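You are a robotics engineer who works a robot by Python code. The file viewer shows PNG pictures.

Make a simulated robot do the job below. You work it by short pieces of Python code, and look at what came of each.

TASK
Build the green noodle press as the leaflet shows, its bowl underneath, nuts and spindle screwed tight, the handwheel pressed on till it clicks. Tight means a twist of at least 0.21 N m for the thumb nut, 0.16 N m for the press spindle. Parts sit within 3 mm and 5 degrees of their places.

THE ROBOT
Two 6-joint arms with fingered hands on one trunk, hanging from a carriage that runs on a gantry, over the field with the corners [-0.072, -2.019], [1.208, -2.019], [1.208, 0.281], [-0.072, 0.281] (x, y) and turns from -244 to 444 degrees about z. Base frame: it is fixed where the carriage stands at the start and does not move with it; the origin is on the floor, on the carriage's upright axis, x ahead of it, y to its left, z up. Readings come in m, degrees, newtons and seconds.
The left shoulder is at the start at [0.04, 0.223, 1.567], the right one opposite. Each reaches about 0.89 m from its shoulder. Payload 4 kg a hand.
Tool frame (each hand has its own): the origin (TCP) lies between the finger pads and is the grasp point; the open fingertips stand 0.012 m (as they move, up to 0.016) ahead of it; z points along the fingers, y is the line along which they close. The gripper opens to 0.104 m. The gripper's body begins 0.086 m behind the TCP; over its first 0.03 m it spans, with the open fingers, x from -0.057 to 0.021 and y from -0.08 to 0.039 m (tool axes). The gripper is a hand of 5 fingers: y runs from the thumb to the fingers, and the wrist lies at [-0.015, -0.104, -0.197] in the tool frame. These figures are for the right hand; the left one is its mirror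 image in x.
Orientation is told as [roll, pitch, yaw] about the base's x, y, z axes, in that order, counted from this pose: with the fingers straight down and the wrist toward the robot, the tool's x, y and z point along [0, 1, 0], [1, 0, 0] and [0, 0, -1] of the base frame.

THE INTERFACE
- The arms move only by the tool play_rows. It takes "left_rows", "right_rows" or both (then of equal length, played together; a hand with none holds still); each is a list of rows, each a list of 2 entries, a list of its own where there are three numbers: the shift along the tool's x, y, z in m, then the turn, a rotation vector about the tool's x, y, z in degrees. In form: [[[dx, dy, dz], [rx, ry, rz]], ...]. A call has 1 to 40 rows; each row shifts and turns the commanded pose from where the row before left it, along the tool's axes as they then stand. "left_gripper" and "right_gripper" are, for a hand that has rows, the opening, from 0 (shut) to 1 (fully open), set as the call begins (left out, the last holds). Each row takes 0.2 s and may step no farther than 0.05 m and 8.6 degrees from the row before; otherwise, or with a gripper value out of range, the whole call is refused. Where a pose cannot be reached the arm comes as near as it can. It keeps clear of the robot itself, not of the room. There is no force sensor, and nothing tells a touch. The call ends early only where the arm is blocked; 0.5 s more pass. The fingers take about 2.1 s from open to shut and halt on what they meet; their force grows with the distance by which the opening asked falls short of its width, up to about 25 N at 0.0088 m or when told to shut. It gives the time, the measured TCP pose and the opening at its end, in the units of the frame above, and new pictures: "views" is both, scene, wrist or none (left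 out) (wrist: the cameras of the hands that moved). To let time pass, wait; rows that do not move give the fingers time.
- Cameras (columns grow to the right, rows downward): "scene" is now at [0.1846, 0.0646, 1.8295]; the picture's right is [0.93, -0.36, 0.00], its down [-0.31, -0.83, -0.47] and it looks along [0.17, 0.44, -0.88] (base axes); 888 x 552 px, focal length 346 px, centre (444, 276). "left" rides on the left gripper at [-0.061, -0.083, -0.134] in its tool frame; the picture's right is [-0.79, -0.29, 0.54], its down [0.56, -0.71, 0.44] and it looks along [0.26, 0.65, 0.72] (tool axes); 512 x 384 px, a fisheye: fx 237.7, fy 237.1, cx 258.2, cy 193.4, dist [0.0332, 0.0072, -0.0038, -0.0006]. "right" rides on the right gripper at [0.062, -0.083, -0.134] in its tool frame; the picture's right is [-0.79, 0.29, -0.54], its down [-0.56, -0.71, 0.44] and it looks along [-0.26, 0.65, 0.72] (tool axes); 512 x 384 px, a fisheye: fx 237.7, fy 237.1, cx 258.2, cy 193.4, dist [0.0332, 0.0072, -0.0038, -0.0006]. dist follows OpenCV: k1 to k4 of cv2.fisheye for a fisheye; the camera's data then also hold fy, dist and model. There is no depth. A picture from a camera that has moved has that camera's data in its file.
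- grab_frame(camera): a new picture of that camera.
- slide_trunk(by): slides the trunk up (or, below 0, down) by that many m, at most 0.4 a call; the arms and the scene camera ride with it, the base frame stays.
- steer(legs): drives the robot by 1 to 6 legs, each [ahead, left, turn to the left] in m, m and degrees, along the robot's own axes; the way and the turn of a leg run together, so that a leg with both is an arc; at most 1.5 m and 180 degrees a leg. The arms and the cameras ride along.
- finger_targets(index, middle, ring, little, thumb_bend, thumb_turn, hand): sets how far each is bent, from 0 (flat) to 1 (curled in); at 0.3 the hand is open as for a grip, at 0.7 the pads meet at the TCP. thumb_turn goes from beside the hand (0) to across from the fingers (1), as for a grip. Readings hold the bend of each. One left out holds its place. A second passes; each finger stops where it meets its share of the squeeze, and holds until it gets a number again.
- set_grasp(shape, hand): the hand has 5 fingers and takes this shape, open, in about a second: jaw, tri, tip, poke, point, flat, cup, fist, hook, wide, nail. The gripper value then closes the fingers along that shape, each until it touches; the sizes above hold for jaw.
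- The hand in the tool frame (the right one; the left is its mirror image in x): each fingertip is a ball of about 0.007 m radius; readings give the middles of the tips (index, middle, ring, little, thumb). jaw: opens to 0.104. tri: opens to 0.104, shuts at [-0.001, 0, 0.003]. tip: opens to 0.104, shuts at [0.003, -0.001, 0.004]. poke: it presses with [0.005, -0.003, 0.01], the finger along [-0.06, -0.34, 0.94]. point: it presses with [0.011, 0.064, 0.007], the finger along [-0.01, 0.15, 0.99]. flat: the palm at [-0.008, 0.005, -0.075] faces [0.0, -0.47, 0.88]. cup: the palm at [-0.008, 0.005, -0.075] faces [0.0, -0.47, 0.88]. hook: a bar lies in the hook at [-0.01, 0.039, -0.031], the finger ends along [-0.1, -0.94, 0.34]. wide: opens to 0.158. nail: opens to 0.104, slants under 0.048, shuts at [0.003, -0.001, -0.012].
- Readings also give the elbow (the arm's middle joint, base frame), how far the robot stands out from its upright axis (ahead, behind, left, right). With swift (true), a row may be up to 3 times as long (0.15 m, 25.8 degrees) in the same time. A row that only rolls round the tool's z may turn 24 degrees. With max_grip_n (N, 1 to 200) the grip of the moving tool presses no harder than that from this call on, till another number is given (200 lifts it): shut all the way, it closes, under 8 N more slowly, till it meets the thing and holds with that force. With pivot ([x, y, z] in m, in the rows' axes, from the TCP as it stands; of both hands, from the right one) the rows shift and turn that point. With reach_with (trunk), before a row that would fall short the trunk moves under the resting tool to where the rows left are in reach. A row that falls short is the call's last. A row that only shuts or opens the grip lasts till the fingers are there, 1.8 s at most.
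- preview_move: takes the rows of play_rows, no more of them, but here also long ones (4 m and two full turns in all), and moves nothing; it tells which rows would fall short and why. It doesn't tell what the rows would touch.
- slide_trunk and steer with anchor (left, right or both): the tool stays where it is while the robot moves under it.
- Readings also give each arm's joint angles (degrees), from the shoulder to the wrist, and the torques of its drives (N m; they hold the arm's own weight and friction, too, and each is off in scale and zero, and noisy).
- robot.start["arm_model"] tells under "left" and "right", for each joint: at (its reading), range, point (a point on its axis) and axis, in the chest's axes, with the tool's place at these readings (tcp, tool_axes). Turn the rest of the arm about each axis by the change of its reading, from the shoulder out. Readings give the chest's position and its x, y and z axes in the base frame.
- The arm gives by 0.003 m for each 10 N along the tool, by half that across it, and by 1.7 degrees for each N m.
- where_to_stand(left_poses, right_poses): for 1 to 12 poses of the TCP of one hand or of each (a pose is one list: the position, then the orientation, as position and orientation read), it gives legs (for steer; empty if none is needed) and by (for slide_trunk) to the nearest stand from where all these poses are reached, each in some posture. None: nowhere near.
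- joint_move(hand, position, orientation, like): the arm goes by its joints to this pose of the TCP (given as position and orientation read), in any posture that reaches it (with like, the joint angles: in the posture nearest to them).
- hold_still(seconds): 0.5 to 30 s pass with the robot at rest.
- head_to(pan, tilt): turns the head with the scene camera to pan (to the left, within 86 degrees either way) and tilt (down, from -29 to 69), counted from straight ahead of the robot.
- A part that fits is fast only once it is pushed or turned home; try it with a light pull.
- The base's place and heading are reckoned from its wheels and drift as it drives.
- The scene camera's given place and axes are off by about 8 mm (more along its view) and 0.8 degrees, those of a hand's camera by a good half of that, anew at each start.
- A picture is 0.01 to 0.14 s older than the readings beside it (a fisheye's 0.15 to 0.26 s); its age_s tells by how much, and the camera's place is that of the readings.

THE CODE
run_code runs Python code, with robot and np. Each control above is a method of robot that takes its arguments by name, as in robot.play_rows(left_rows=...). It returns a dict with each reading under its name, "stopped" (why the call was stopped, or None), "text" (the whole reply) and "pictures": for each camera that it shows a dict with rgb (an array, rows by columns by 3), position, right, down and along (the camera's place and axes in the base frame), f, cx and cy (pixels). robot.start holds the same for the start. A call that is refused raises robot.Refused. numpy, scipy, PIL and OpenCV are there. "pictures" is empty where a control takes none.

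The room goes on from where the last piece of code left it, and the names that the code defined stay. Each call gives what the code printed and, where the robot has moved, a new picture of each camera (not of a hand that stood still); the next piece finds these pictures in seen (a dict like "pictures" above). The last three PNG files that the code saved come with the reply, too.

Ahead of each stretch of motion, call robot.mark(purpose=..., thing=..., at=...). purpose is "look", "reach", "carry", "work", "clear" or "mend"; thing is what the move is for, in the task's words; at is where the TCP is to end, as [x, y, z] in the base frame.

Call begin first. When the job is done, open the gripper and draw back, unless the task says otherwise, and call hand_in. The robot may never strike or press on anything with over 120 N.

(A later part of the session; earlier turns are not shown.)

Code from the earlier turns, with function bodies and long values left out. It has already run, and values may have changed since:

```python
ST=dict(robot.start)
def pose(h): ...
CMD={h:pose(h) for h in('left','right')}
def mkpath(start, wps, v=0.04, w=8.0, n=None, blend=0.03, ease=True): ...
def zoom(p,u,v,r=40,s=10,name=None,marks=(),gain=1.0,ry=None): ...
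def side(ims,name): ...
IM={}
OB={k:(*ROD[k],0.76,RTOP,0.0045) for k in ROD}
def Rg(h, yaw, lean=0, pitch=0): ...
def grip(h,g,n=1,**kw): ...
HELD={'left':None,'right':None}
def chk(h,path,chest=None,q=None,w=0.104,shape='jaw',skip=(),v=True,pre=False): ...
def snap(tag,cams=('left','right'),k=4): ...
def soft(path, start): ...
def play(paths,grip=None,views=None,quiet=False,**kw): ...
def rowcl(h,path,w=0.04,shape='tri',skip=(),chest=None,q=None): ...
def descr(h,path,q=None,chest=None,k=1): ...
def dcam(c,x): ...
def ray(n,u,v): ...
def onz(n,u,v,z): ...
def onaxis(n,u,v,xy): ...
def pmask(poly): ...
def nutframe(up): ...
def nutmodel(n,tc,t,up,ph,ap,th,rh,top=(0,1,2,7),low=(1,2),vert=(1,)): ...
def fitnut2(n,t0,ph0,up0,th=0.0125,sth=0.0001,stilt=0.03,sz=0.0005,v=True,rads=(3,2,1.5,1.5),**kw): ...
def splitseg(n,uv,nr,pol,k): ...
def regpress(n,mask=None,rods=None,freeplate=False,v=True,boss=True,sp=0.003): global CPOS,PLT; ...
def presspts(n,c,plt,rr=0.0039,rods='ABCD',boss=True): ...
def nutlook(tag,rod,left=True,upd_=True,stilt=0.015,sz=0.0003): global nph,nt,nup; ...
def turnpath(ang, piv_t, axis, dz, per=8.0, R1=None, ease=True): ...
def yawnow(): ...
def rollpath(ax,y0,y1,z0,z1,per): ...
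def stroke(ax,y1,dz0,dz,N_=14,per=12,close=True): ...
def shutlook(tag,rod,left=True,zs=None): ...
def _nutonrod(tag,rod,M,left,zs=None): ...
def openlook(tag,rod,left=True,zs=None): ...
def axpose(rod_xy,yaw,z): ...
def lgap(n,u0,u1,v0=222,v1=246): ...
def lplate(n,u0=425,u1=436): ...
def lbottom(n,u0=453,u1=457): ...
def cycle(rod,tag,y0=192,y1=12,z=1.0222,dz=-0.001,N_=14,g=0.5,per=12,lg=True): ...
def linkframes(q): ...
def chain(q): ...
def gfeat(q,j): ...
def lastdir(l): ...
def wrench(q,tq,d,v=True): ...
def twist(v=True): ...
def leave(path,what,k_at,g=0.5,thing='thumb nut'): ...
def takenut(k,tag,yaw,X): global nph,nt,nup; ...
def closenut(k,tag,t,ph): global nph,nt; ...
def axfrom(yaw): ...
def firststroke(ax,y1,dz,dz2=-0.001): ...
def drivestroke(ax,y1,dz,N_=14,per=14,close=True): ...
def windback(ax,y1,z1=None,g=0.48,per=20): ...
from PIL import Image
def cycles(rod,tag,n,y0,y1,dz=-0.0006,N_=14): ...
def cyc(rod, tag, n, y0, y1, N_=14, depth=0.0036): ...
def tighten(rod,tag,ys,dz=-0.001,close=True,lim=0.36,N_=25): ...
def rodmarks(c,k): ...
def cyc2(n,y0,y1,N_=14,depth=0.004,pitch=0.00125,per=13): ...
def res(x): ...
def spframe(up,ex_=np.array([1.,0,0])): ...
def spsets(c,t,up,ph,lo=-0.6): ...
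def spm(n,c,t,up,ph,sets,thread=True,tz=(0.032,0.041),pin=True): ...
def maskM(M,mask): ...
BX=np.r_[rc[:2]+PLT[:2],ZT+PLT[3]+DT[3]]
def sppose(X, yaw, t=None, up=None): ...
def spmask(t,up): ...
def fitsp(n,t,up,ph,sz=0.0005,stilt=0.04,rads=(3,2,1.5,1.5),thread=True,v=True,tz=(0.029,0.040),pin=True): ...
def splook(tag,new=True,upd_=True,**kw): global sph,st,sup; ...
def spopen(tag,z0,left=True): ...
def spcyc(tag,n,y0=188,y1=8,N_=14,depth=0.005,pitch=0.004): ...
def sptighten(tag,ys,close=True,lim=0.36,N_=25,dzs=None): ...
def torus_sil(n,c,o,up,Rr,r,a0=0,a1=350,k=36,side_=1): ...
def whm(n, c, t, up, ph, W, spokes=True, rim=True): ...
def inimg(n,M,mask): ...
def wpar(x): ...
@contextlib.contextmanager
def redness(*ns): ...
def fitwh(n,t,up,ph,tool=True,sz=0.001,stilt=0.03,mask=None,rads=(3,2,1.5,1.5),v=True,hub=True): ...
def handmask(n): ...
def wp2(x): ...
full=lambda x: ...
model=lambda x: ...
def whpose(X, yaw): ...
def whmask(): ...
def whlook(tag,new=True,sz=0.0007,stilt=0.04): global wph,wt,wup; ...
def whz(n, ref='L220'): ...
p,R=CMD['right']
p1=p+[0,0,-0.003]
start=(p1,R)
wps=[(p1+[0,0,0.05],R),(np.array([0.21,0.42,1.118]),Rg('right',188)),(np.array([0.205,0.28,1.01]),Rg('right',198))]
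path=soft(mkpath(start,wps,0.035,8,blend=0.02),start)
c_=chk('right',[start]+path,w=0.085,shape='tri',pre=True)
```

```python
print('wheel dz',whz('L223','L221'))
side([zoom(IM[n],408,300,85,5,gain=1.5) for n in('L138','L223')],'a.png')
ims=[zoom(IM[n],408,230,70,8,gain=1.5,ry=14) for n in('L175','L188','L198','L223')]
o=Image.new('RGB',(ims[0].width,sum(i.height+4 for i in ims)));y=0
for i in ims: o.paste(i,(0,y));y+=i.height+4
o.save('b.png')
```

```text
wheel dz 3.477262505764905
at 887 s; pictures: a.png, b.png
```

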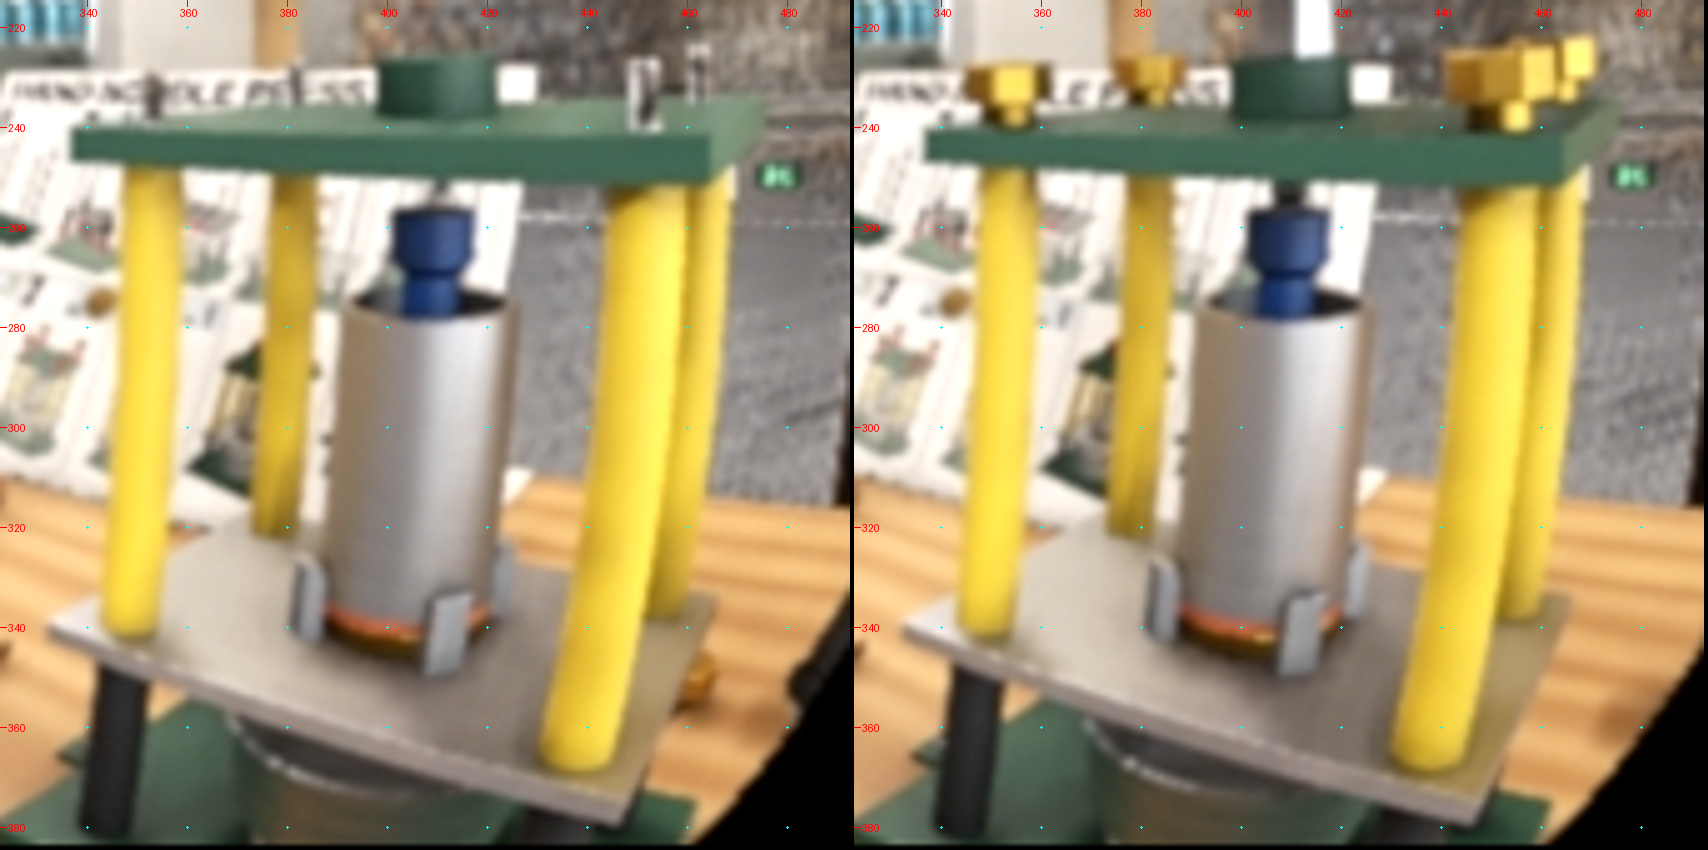

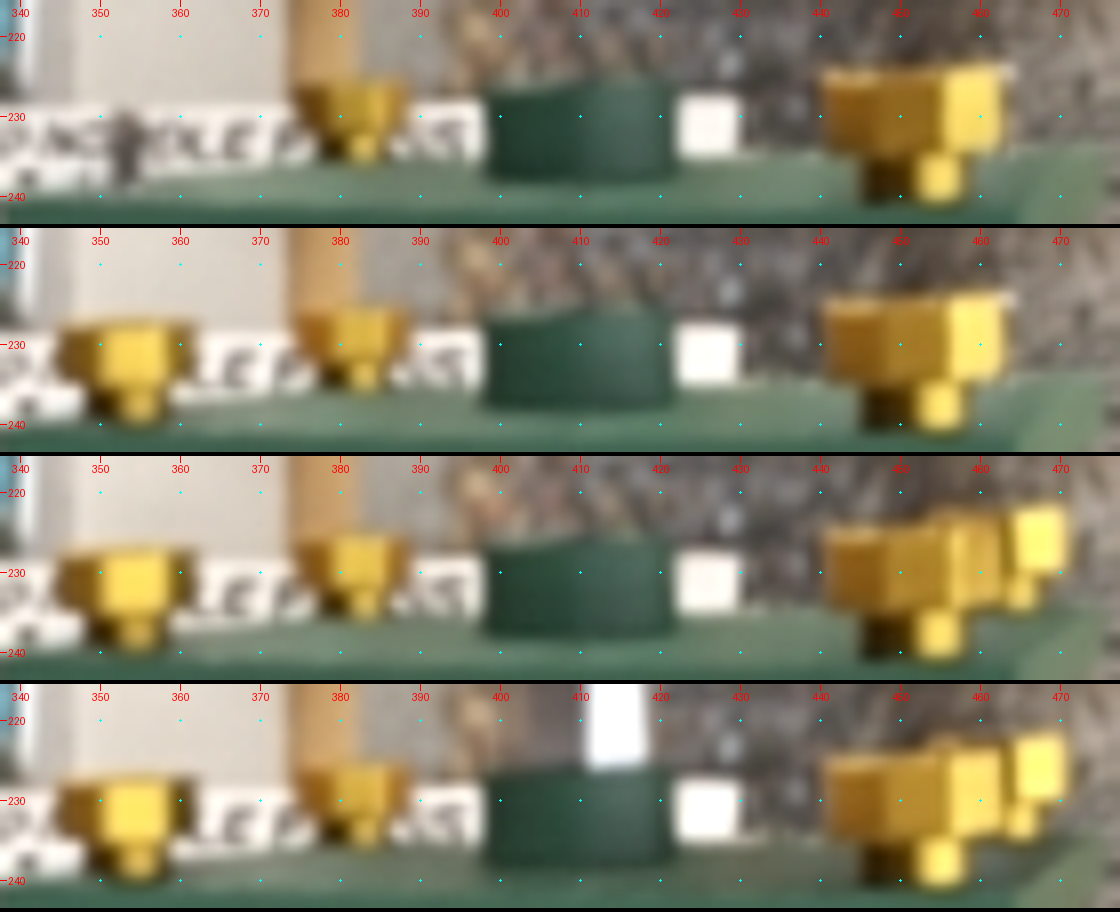

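```python
def rimv(n):
    out=[]
    for u0,u1 in((382,395),(422,436)):
        a=IM[n]['f_'][192:216,u0:u1];r=np.clip(((a[...,0]-a[...,1])/(a[...,0]+a[...,1]+12)-0.2)/0.2,0,1).mean(1);out.append((r*np.arange(192,216)).sum()/r.sum())
    a=IM[n]['f_'][244:256,362:372];g=np.clip((a[...,1]-a[...,0])/25,0,1).mean(1);return np.round(out,2),round(244+g.sum(),2)
for n in('L221','L222','L223'): print(n,rimv(n))
side([zoom(IM[n],408,208,36,9,gain=1.5,ry=24) for n in('L221','L223')],'a.png')
```

```text
L221 (array([206.52, 203.24]), np.float64(248.13))
L222 (array([206.5 , 203.05]), np.float64(248.2))
L223 (array([206.45, 202.95]), np.float64(248.42))
at 887 s; pictures: a.png
```

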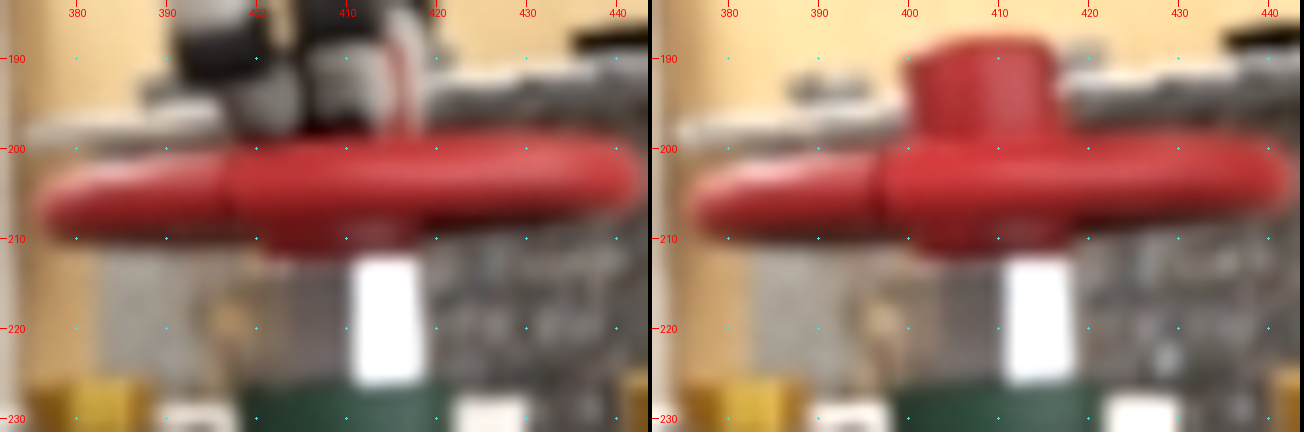

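Request:
hand_in()

```text
Handed in.
```

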